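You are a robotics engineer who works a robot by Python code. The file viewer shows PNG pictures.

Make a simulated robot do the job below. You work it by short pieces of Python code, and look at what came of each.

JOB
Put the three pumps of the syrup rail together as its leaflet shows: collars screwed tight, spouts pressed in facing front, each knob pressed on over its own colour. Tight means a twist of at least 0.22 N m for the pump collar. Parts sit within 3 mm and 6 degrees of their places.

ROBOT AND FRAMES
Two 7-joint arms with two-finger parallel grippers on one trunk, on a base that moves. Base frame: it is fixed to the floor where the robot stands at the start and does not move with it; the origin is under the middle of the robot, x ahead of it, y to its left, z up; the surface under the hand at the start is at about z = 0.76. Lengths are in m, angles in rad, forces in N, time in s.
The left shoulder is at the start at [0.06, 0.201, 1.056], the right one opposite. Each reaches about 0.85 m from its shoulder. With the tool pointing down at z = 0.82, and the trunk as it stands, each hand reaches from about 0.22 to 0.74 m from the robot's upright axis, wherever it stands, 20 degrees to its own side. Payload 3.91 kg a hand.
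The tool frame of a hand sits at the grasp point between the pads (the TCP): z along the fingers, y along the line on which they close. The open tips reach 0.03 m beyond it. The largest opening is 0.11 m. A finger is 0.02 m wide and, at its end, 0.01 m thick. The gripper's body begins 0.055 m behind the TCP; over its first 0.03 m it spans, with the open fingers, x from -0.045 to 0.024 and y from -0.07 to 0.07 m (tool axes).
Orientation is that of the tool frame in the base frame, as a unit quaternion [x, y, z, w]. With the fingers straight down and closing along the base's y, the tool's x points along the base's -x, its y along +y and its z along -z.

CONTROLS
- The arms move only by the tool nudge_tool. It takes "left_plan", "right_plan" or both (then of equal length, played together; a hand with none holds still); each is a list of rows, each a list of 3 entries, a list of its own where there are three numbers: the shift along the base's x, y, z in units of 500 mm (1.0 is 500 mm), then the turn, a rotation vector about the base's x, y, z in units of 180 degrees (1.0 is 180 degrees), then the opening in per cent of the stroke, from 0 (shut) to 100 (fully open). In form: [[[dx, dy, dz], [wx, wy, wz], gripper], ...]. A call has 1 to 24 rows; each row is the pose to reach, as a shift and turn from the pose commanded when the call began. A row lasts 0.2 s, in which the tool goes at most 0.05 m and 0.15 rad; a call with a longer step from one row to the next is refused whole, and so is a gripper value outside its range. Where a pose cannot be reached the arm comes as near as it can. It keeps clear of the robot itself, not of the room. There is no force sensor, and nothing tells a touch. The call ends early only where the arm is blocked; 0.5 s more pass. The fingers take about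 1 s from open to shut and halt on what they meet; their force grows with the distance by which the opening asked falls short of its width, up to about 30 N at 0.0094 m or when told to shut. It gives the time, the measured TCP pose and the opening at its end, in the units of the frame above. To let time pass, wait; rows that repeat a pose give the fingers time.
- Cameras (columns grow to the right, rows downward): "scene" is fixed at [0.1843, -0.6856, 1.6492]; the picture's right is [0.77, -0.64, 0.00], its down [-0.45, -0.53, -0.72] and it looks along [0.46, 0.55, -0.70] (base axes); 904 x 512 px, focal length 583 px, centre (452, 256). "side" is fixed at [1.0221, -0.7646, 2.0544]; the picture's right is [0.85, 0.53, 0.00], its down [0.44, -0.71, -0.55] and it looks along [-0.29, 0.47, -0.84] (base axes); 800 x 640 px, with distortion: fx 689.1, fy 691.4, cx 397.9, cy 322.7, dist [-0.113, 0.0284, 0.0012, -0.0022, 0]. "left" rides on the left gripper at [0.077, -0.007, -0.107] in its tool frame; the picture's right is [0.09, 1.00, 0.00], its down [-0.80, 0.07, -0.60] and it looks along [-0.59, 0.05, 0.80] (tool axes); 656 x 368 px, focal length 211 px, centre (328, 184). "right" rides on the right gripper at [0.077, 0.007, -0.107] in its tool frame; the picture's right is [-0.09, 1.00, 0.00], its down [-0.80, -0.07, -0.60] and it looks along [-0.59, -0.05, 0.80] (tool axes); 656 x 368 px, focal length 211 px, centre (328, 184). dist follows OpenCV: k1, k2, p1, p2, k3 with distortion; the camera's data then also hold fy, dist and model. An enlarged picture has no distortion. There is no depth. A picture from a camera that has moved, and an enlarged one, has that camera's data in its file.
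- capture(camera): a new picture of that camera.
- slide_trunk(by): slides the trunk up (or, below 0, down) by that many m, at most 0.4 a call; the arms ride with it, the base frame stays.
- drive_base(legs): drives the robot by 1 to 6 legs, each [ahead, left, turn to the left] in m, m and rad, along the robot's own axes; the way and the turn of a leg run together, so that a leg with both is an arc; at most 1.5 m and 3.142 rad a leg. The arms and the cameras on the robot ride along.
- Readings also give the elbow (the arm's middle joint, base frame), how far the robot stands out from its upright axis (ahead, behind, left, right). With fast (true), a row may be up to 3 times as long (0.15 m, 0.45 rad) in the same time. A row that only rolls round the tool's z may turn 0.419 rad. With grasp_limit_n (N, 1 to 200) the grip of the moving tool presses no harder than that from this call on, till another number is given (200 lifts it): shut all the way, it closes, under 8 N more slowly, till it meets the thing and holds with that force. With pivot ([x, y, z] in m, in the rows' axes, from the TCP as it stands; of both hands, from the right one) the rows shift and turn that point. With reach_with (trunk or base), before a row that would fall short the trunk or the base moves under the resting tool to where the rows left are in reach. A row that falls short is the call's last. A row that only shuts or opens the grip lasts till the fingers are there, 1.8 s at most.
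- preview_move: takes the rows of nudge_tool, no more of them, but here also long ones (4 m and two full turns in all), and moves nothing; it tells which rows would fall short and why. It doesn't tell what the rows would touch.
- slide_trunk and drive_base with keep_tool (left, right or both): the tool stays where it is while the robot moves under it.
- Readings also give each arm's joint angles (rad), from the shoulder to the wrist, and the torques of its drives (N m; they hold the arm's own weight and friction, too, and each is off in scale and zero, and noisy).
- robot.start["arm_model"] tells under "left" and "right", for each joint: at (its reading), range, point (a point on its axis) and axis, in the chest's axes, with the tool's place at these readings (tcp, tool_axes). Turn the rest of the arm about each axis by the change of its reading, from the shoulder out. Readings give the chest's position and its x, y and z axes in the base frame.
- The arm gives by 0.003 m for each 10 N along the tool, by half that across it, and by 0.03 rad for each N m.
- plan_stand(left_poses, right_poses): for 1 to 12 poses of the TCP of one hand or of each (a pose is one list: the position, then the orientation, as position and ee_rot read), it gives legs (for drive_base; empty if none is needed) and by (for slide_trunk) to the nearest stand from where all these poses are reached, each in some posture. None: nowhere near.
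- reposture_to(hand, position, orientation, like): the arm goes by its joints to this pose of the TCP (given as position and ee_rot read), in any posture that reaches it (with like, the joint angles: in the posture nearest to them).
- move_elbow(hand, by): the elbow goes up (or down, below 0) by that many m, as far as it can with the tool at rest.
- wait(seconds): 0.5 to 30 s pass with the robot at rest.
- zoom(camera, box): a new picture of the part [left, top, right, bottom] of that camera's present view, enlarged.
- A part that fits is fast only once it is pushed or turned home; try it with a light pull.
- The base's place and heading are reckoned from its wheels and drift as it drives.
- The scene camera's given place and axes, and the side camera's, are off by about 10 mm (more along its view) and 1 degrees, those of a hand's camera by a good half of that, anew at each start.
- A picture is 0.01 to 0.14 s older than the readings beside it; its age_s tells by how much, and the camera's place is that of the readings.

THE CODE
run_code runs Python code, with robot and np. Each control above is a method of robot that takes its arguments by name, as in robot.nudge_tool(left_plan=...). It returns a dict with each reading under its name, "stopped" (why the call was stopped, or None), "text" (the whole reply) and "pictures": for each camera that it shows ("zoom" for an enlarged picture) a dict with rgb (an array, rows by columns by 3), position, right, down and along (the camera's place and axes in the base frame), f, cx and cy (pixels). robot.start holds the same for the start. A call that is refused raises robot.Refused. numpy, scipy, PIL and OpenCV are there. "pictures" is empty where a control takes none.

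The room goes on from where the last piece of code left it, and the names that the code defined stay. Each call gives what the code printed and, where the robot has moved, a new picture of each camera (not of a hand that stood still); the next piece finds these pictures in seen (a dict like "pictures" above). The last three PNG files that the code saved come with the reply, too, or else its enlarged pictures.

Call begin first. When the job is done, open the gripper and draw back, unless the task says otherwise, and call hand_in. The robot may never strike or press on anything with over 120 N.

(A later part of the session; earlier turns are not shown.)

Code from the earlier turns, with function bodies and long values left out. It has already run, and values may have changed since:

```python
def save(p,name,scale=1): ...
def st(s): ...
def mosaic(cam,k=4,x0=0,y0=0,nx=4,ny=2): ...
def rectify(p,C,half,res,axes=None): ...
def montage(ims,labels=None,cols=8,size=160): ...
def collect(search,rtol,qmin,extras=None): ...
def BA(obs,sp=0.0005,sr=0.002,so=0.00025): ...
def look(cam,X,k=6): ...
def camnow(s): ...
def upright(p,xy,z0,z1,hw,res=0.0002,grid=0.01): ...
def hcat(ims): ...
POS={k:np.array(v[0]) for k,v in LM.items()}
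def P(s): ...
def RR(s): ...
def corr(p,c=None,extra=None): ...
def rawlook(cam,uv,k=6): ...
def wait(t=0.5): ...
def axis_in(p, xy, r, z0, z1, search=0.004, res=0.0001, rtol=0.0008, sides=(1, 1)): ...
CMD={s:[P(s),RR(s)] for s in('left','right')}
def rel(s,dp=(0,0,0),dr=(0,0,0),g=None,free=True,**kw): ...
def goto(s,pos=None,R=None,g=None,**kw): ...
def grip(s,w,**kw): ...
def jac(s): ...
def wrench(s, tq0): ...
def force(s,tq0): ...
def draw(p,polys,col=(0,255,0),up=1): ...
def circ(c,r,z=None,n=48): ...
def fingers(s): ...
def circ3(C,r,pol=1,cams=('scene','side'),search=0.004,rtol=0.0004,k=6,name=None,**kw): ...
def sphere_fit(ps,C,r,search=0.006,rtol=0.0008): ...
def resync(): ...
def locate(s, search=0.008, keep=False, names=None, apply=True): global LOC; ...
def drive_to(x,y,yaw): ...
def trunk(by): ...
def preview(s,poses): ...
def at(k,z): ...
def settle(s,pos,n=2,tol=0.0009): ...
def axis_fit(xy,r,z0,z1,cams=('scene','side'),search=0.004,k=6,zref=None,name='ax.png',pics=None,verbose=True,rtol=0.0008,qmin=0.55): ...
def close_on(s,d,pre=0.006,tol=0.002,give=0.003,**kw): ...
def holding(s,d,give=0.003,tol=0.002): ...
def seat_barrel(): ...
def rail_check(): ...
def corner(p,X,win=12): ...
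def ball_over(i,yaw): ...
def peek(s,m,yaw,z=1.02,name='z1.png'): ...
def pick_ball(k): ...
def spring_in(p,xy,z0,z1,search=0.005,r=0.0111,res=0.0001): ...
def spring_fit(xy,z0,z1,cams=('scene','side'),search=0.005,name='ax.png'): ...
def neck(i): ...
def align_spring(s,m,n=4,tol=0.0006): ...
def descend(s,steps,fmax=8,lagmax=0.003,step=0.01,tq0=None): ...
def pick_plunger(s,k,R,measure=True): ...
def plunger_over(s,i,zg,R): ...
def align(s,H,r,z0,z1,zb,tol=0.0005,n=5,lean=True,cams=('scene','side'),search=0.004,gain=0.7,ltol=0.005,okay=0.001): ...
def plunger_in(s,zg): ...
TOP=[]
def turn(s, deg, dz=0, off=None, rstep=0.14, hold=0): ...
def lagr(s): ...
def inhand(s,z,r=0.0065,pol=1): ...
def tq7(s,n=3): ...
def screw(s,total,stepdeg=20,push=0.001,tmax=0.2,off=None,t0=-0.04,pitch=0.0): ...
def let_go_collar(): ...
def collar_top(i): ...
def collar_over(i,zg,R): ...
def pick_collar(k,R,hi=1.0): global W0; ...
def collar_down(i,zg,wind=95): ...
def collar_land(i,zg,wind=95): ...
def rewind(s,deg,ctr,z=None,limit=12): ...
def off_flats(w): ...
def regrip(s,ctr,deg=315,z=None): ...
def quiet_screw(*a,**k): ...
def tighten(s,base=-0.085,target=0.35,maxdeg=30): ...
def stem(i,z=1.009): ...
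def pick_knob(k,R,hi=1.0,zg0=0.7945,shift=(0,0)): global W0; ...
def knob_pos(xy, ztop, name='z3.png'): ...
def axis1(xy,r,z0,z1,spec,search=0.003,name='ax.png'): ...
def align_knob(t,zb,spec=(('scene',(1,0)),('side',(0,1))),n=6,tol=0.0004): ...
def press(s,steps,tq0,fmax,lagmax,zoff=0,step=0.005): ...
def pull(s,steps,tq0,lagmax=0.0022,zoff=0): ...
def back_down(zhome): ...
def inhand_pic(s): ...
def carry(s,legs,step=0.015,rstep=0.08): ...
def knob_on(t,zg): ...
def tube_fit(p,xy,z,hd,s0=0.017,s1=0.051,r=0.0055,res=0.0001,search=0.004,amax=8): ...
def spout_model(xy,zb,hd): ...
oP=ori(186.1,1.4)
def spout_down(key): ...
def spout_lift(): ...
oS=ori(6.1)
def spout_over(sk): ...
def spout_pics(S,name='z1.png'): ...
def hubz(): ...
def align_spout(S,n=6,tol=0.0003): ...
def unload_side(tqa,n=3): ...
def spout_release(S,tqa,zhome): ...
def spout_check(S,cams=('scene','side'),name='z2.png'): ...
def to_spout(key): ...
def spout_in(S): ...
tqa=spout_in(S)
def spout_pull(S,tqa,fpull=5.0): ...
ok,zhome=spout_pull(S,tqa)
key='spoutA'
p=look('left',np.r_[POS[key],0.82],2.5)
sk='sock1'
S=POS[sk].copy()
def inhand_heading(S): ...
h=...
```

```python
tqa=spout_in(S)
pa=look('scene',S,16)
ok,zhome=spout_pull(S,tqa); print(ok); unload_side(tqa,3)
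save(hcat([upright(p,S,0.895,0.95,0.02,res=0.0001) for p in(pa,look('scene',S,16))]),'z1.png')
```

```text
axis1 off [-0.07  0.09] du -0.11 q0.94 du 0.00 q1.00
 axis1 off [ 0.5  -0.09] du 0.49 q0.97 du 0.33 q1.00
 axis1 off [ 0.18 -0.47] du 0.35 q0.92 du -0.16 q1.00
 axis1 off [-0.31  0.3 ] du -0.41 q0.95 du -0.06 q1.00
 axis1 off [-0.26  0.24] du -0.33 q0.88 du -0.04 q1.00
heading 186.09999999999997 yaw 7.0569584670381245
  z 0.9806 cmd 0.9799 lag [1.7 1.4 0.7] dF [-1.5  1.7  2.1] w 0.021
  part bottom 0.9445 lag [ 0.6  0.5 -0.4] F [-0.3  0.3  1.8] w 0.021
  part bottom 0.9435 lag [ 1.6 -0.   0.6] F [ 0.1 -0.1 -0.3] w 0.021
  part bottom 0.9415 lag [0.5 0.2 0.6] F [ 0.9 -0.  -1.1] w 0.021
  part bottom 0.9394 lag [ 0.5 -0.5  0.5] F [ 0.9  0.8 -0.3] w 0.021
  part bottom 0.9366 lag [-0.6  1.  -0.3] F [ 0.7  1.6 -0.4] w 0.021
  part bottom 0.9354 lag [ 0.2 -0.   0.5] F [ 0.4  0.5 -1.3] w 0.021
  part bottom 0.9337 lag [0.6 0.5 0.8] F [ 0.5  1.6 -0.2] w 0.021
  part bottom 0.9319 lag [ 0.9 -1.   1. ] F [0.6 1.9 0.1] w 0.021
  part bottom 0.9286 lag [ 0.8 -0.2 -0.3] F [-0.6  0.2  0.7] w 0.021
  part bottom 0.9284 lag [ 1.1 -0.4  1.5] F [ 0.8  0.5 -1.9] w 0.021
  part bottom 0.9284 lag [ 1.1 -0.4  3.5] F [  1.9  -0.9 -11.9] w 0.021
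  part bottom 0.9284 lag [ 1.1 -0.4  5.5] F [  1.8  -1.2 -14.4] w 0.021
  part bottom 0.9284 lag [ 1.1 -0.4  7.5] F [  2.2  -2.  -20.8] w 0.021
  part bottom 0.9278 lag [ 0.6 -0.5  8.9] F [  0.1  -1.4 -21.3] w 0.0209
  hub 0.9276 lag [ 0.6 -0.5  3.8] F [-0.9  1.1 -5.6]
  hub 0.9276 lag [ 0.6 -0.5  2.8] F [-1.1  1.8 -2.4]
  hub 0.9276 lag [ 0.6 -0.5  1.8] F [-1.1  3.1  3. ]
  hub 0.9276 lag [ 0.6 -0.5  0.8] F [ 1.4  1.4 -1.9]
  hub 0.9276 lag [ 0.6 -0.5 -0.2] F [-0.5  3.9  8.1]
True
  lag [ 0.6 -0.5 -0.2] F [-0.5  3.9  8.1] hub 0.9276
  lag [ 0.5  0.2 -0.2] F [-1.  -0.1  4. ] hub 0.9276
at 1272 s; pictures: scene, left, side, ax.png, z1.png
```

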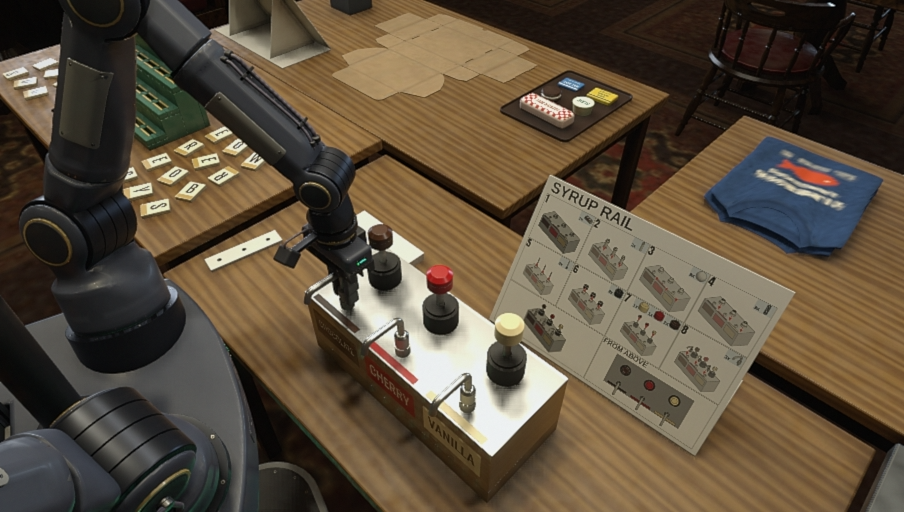

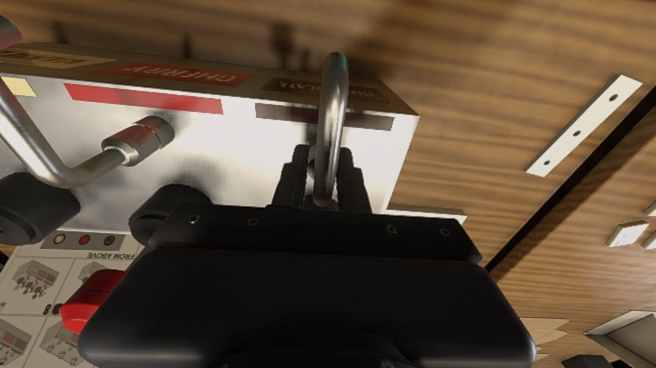

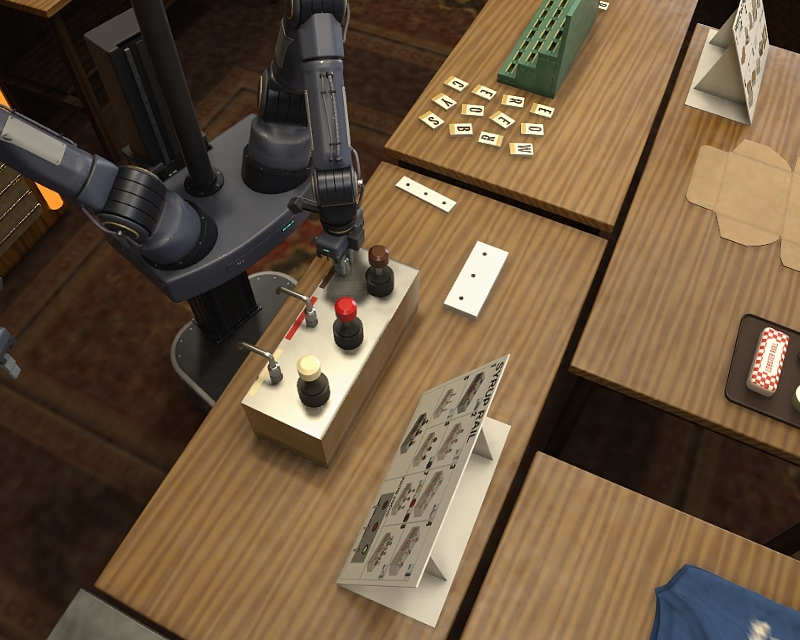

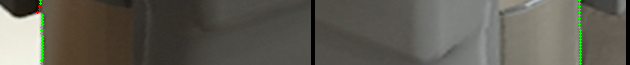

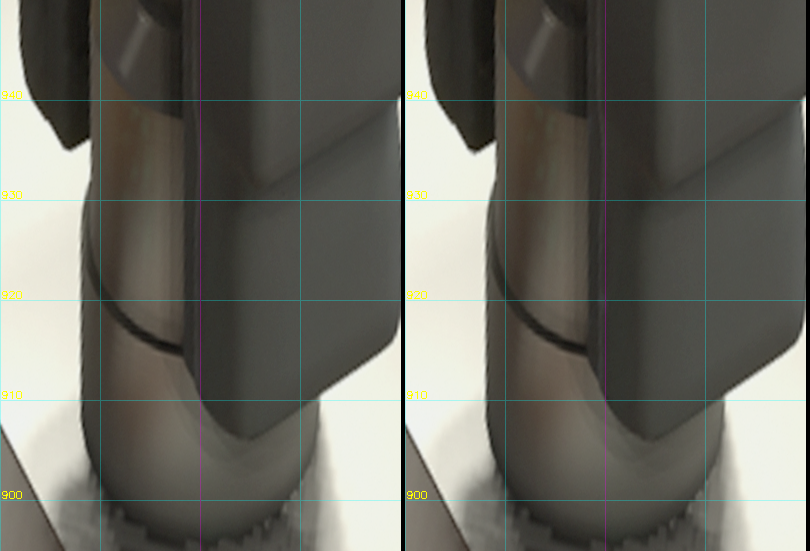

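```python
for i in range(2):
    rel('left',[0,0,0.001],step=0.004,free=False); F=force('left',tqa)
    print('  hub %.4f lag'%hubz(),np.round((P('left')-CMD['left'][0])*1e3,1),'F',np.round(F,1))
    if F[2]>6.5: break
save(hcat([upright(p,S,0.895,0.95,0.02,res=0.0001) for p in(pa,look('scene',S,16))]),'z1.png')
```

```text
hub 0.9276 lag [ 0.5  0.2 -1.2] F [-2.6  0.6 11.9]
at 1272 s; pictures: scene, side, z1.png
```

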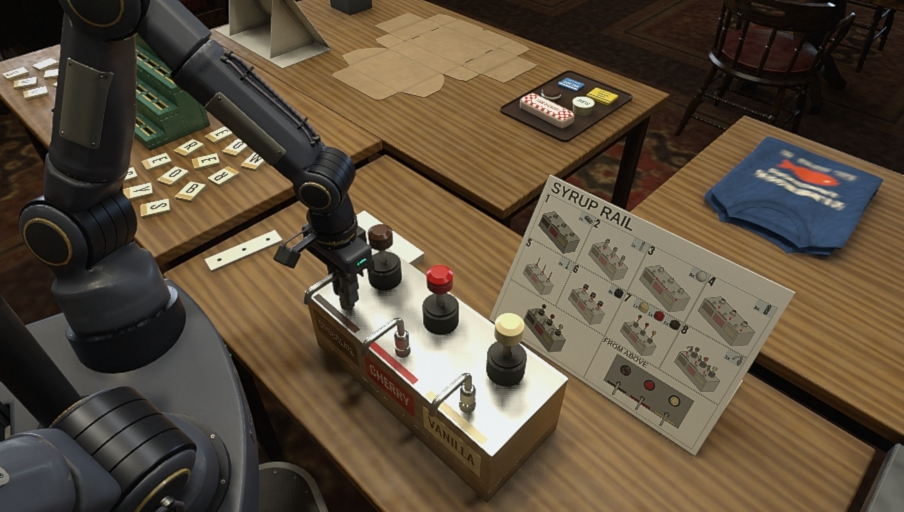

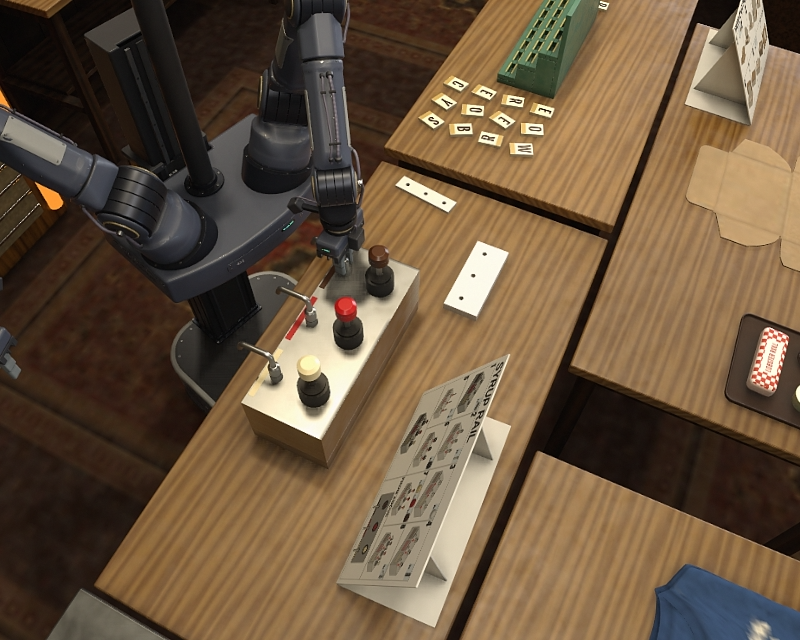

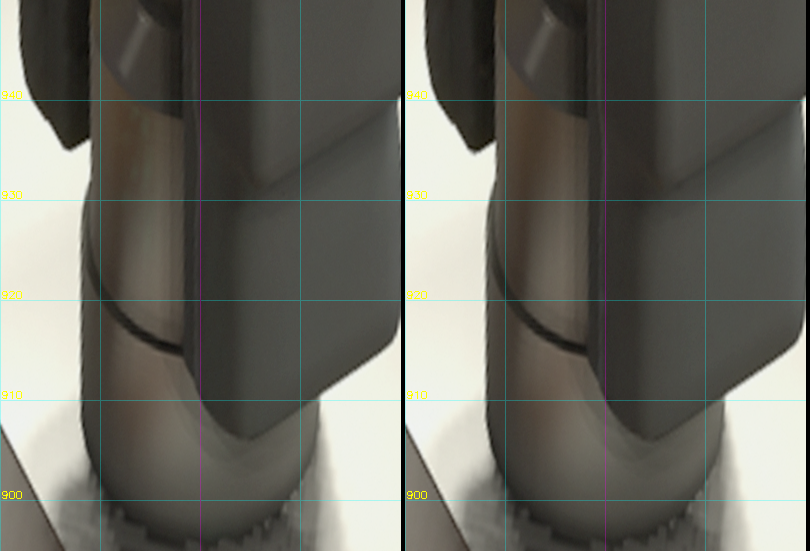

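```python
spout_release(S,tqa,zhome-0.001)
spout_check(S,('left',),None)
goto('left',[0.47,0.17,1.13],oS,step=0.03); grip('left',0.09); print(st('left'))
wait(2)
rows=[]
for k_ in('sock1','sock2','sock3'):
    print(k_); rows.append(hcat(spout_check(POS[k_],name=None)))
save(np.vstack(rows),'z2.png')
for i in range(3): knob_pos(TOP[i],1.0235,name='tmp.png'); print('     stem was',TOP[i])
C=np.array([0.53,-0.222,0.95])
save(look('scene',C,2.6)['rgb'],'z1.png'); save(look('side',C,2.8)['rgb'],'z3.png'); save(np.vstack(rows),'z2.png')
```

```text
part bottom 0.9276 lag [0.5 0.2 2.8] F [ 0.7 -3.8 -5.2] w 0.021
  part bottom 0.9276 lag [0.5 0.1 4.8] F [  0.7  -4.4 -10.1] w 0.021
  part bottom 0.9276 lag [0.5 0.1 6.8] F [  1.2  -5.4 -16.3] w 0.021
left p [ 0.4763 -0.0941  0.9589] yaw 6.9 z-axis [ 0.0018  0.0041 -1.    ] w 0.0399 
  q [-0.693  0.632 -0.225  1.97  -0.264  0.742  1.014] tq [-3.18 -9.89  0.59 -5.18  0.04 -0.02 -0.07] t 1275.4
None
  left v 1.10 heading 186.1 k 0.02 q 7.0
left p [0.4703 0.1722 1.1302] yaw 5.9 z-axis [ 0.002   0.0001 -1.    ] w 0.0903 
  q [-0.463 -0.141 -0.44   1.944 -0.421  1.353  0.408] tq [-1.43 -1.02  1.99 -6.36  0.01  0.02 -0.02] t 1282.0
None
sock1
  scene v -1.40 heading 186.1 k 0.88 q 10.7
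  side v -1.10 heading 185.8 k 0.68 q 6.5
sock2
  scene v -1.30 heading 185.7 k 0.67 q 13.2
  side v -1.10 heading 185.4 k 0.55 q 6.2
sock3
  scene v -0.30 heading 186.6 k 0.46 q 13.7
  side v -0.30 heading 186.5 k 0.43 q 7.0
    scene q 0.42    side q 0.47  knob top [ 0.5564 -0.0845  1.0232] [0.0001, 0.0001] dz -0.0003
     stem was [ 0.5562 -0.0856  1.0087]
    scene q 0.55    side q 0.45  knob top [ 0.5708 -0.2184  1.023 ] [0.0001, 0.0001] dz -0.0005
     stem was [ 0.5713 -0.219   1.0089]
    scene q 0.41    side q 0.46  knob top [ 0.5841 -0.3534  1.0236] [0.0001, 0.0001] dz 0.0001
     stem was [ 0.5848 -0.3538  1.0089]
at 1284 s; pictures: scene, left, side, z1.png, z3.png, z2.png
```

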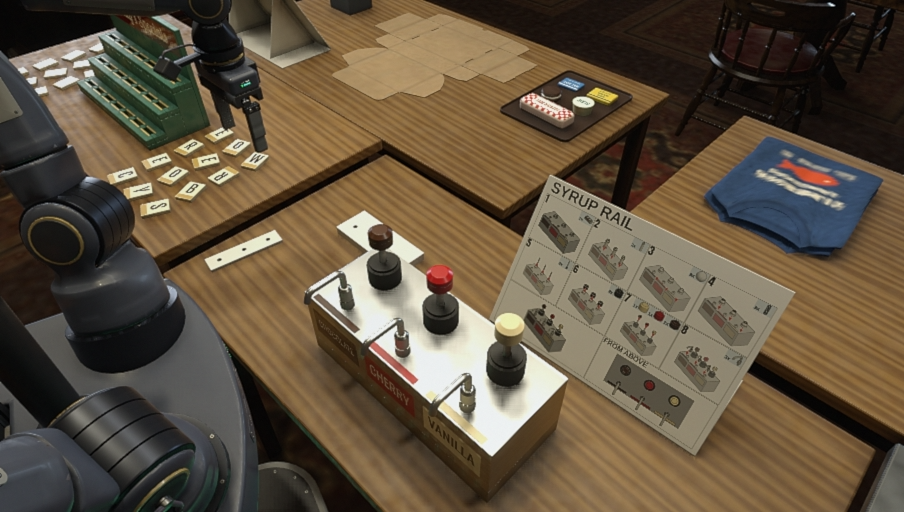

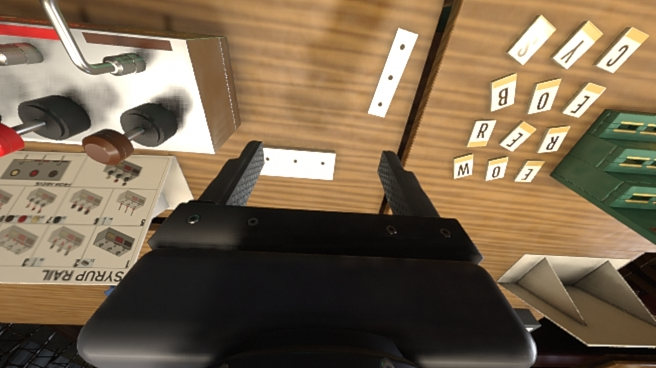

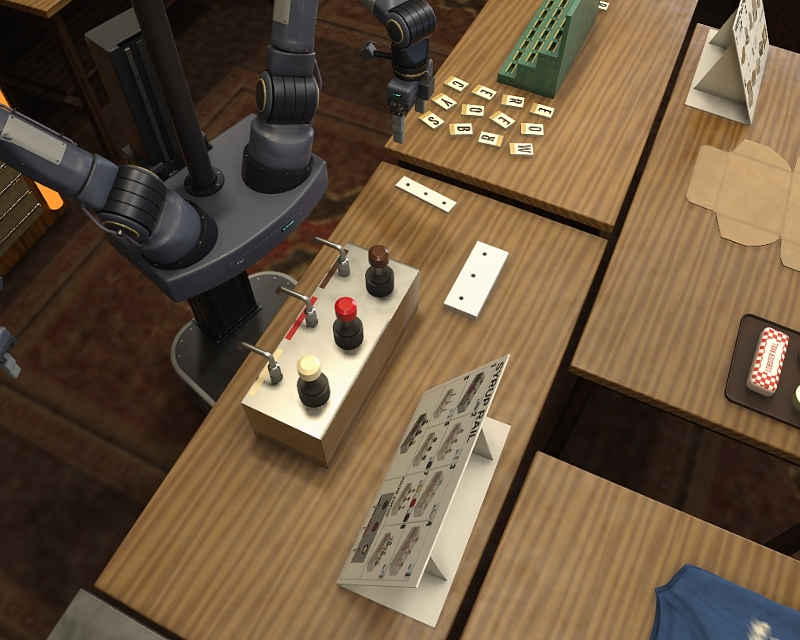

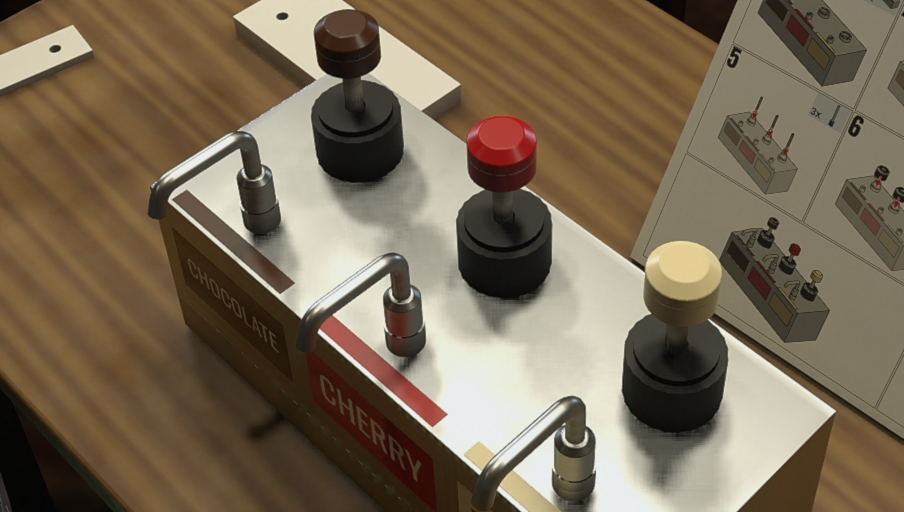

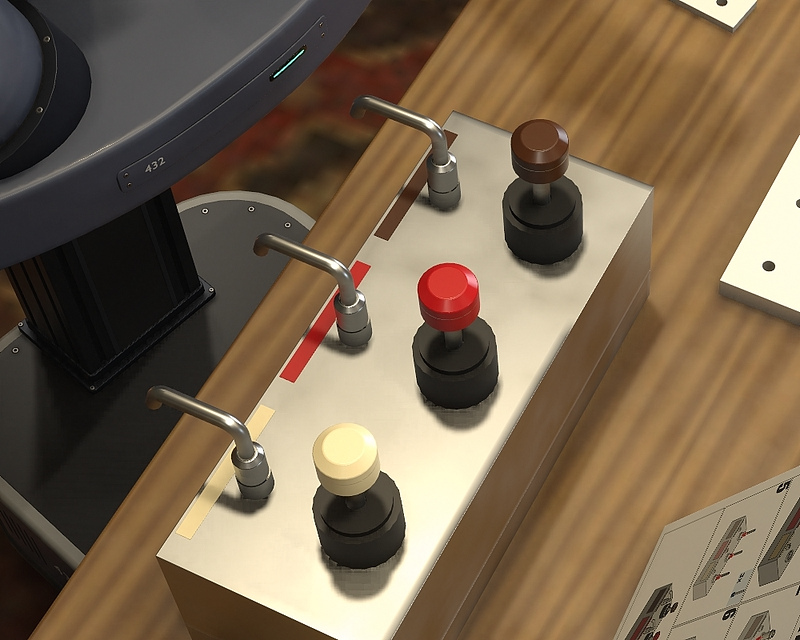

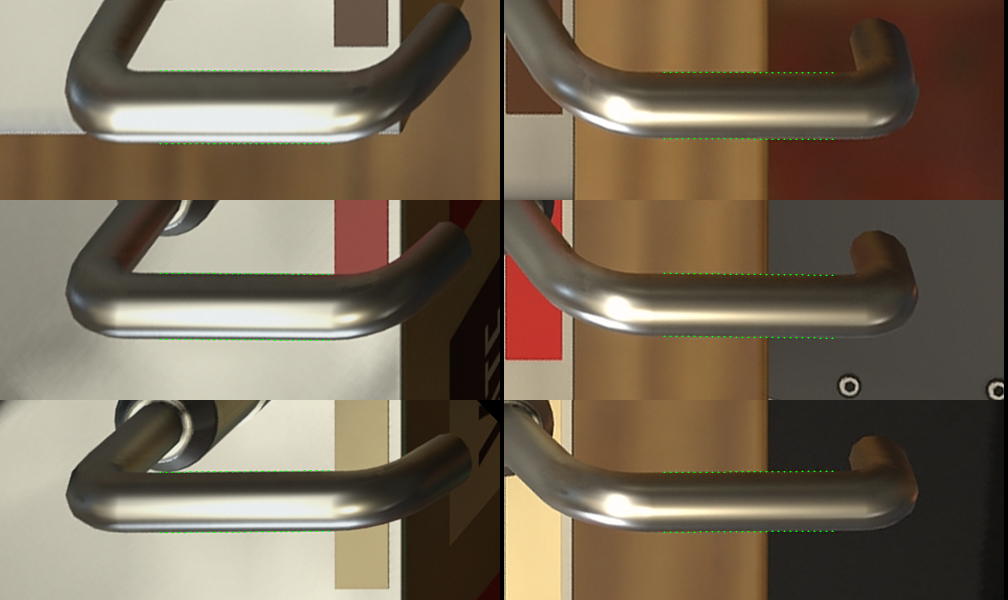

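```python
for i in range(3):
    try: print(i,collar_top(i))
    except Exception as e: print('collar',i,e)
grip('right',0.08); print(st('right'))
ims=[]
for c_ in('scene','side'):
    a=robot.start['pictures'][c_]['rgb']; b=robot.capture(camera=c_)['pictures'][c_]['rgb']
    im=np.stack([a.mean(2),b.mean(2),b.mean(2)],2).astype(np.uint8); im=(255*(im/255.)**0.7).astype(np.uint8); ims.append(im)
save(ims[0],'z1.png'); save(ims[1],'z2.png')
save(hcat([upright(look('scene',POS[k_],12),POS[k_],0.895,0.965,0.02,res=0.00015) for k_ in('sock1','sock2','sock3')]),'z3.png')
```

```text
circle [ 0.5565 -0.0851  0.9532] res [0.0001, 0.0001] r [np.float64(24.0), np.float64(23.9)] q [np.float64(0.54), np.float64(0.5)]
0 [ 0.5565 -0.0851  0.9532]
  circle [ 0.571  -0.2196  0.9535] res [0.0002, 0.0002] r [np.float64(24.23), np.float64(23.97)] q [np.float64(0.38), np.float64(0.43)]
1 [ 0.571  -0.2196  0.9535]
  circle [ 0.5864 -0.3543  0.9517] res [0.001, 0.001] r [np.float64(24.01), np.float64(23.88)] q [np.float64(0.43), np.float64(0.42)]
2 [ 0.5864 -0.3543  0.9517]
right p [ 0.1225 -0.6428  1.031 ] yaw -70.0 z-axis [ 0.0005 -0.0028 -1.    ] w 0.0794 
  q [-0.442 -0.513 -1.337  1.836 -0.763  1.208  0.309] tq [ 1.22  7.76  3.53 -3.49  0.09  0.14  0.04] t 1285.9
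None
at 1286 s; pictures: scene, right, side, z1.png, z2.png, z3.png
```

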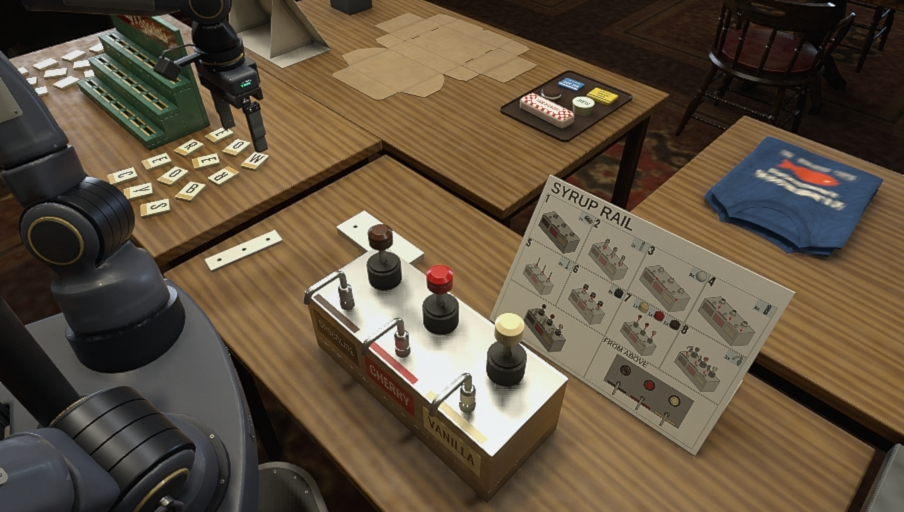

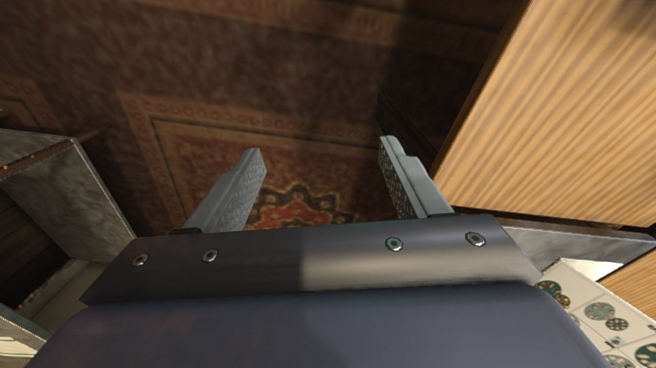

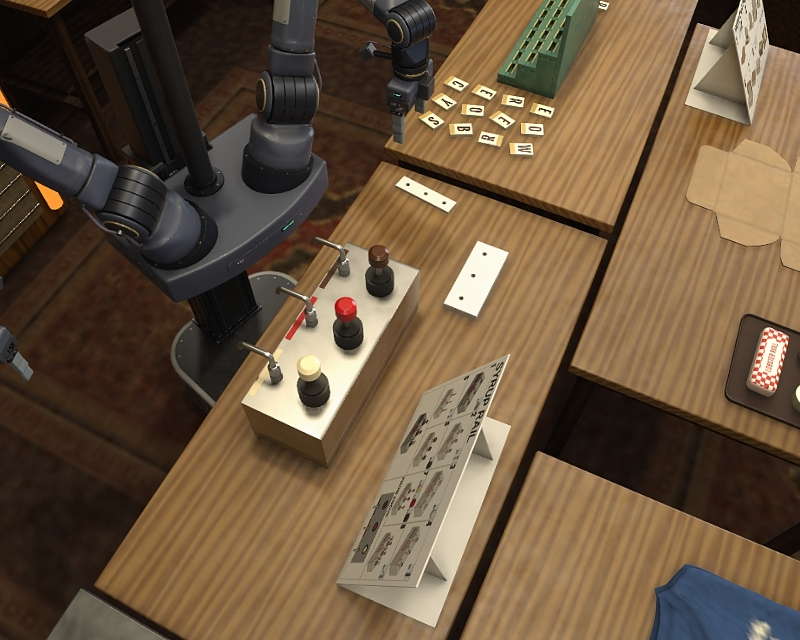

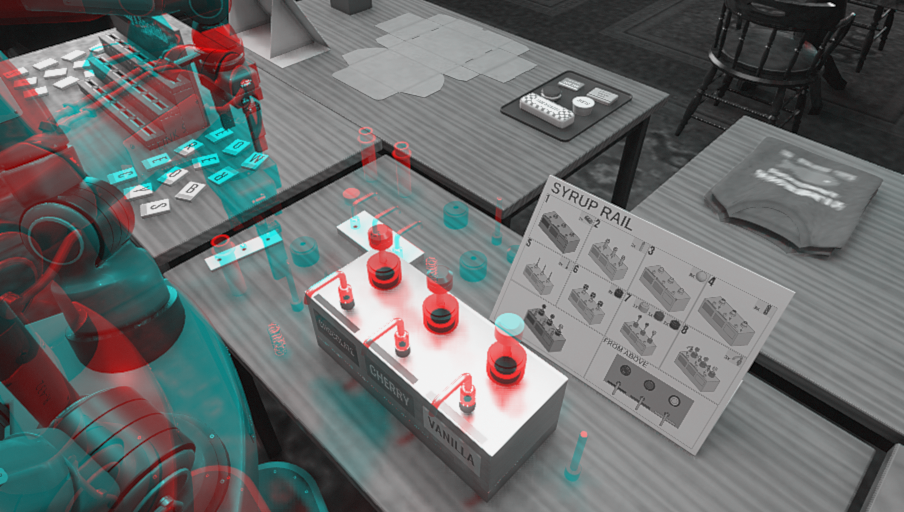

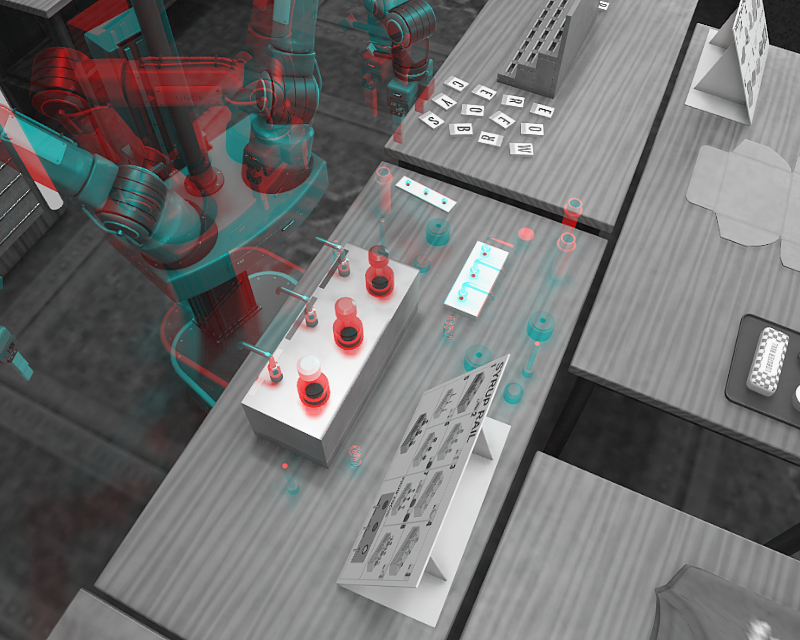

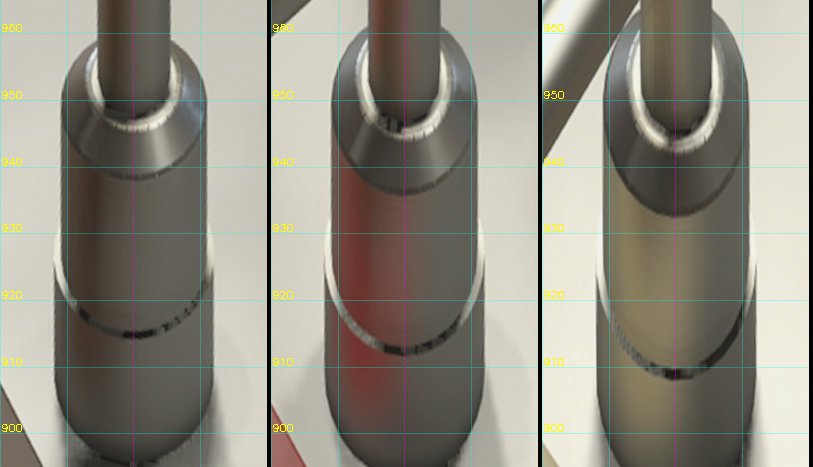

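Request:
hand_in()

```text
Handed in.
```

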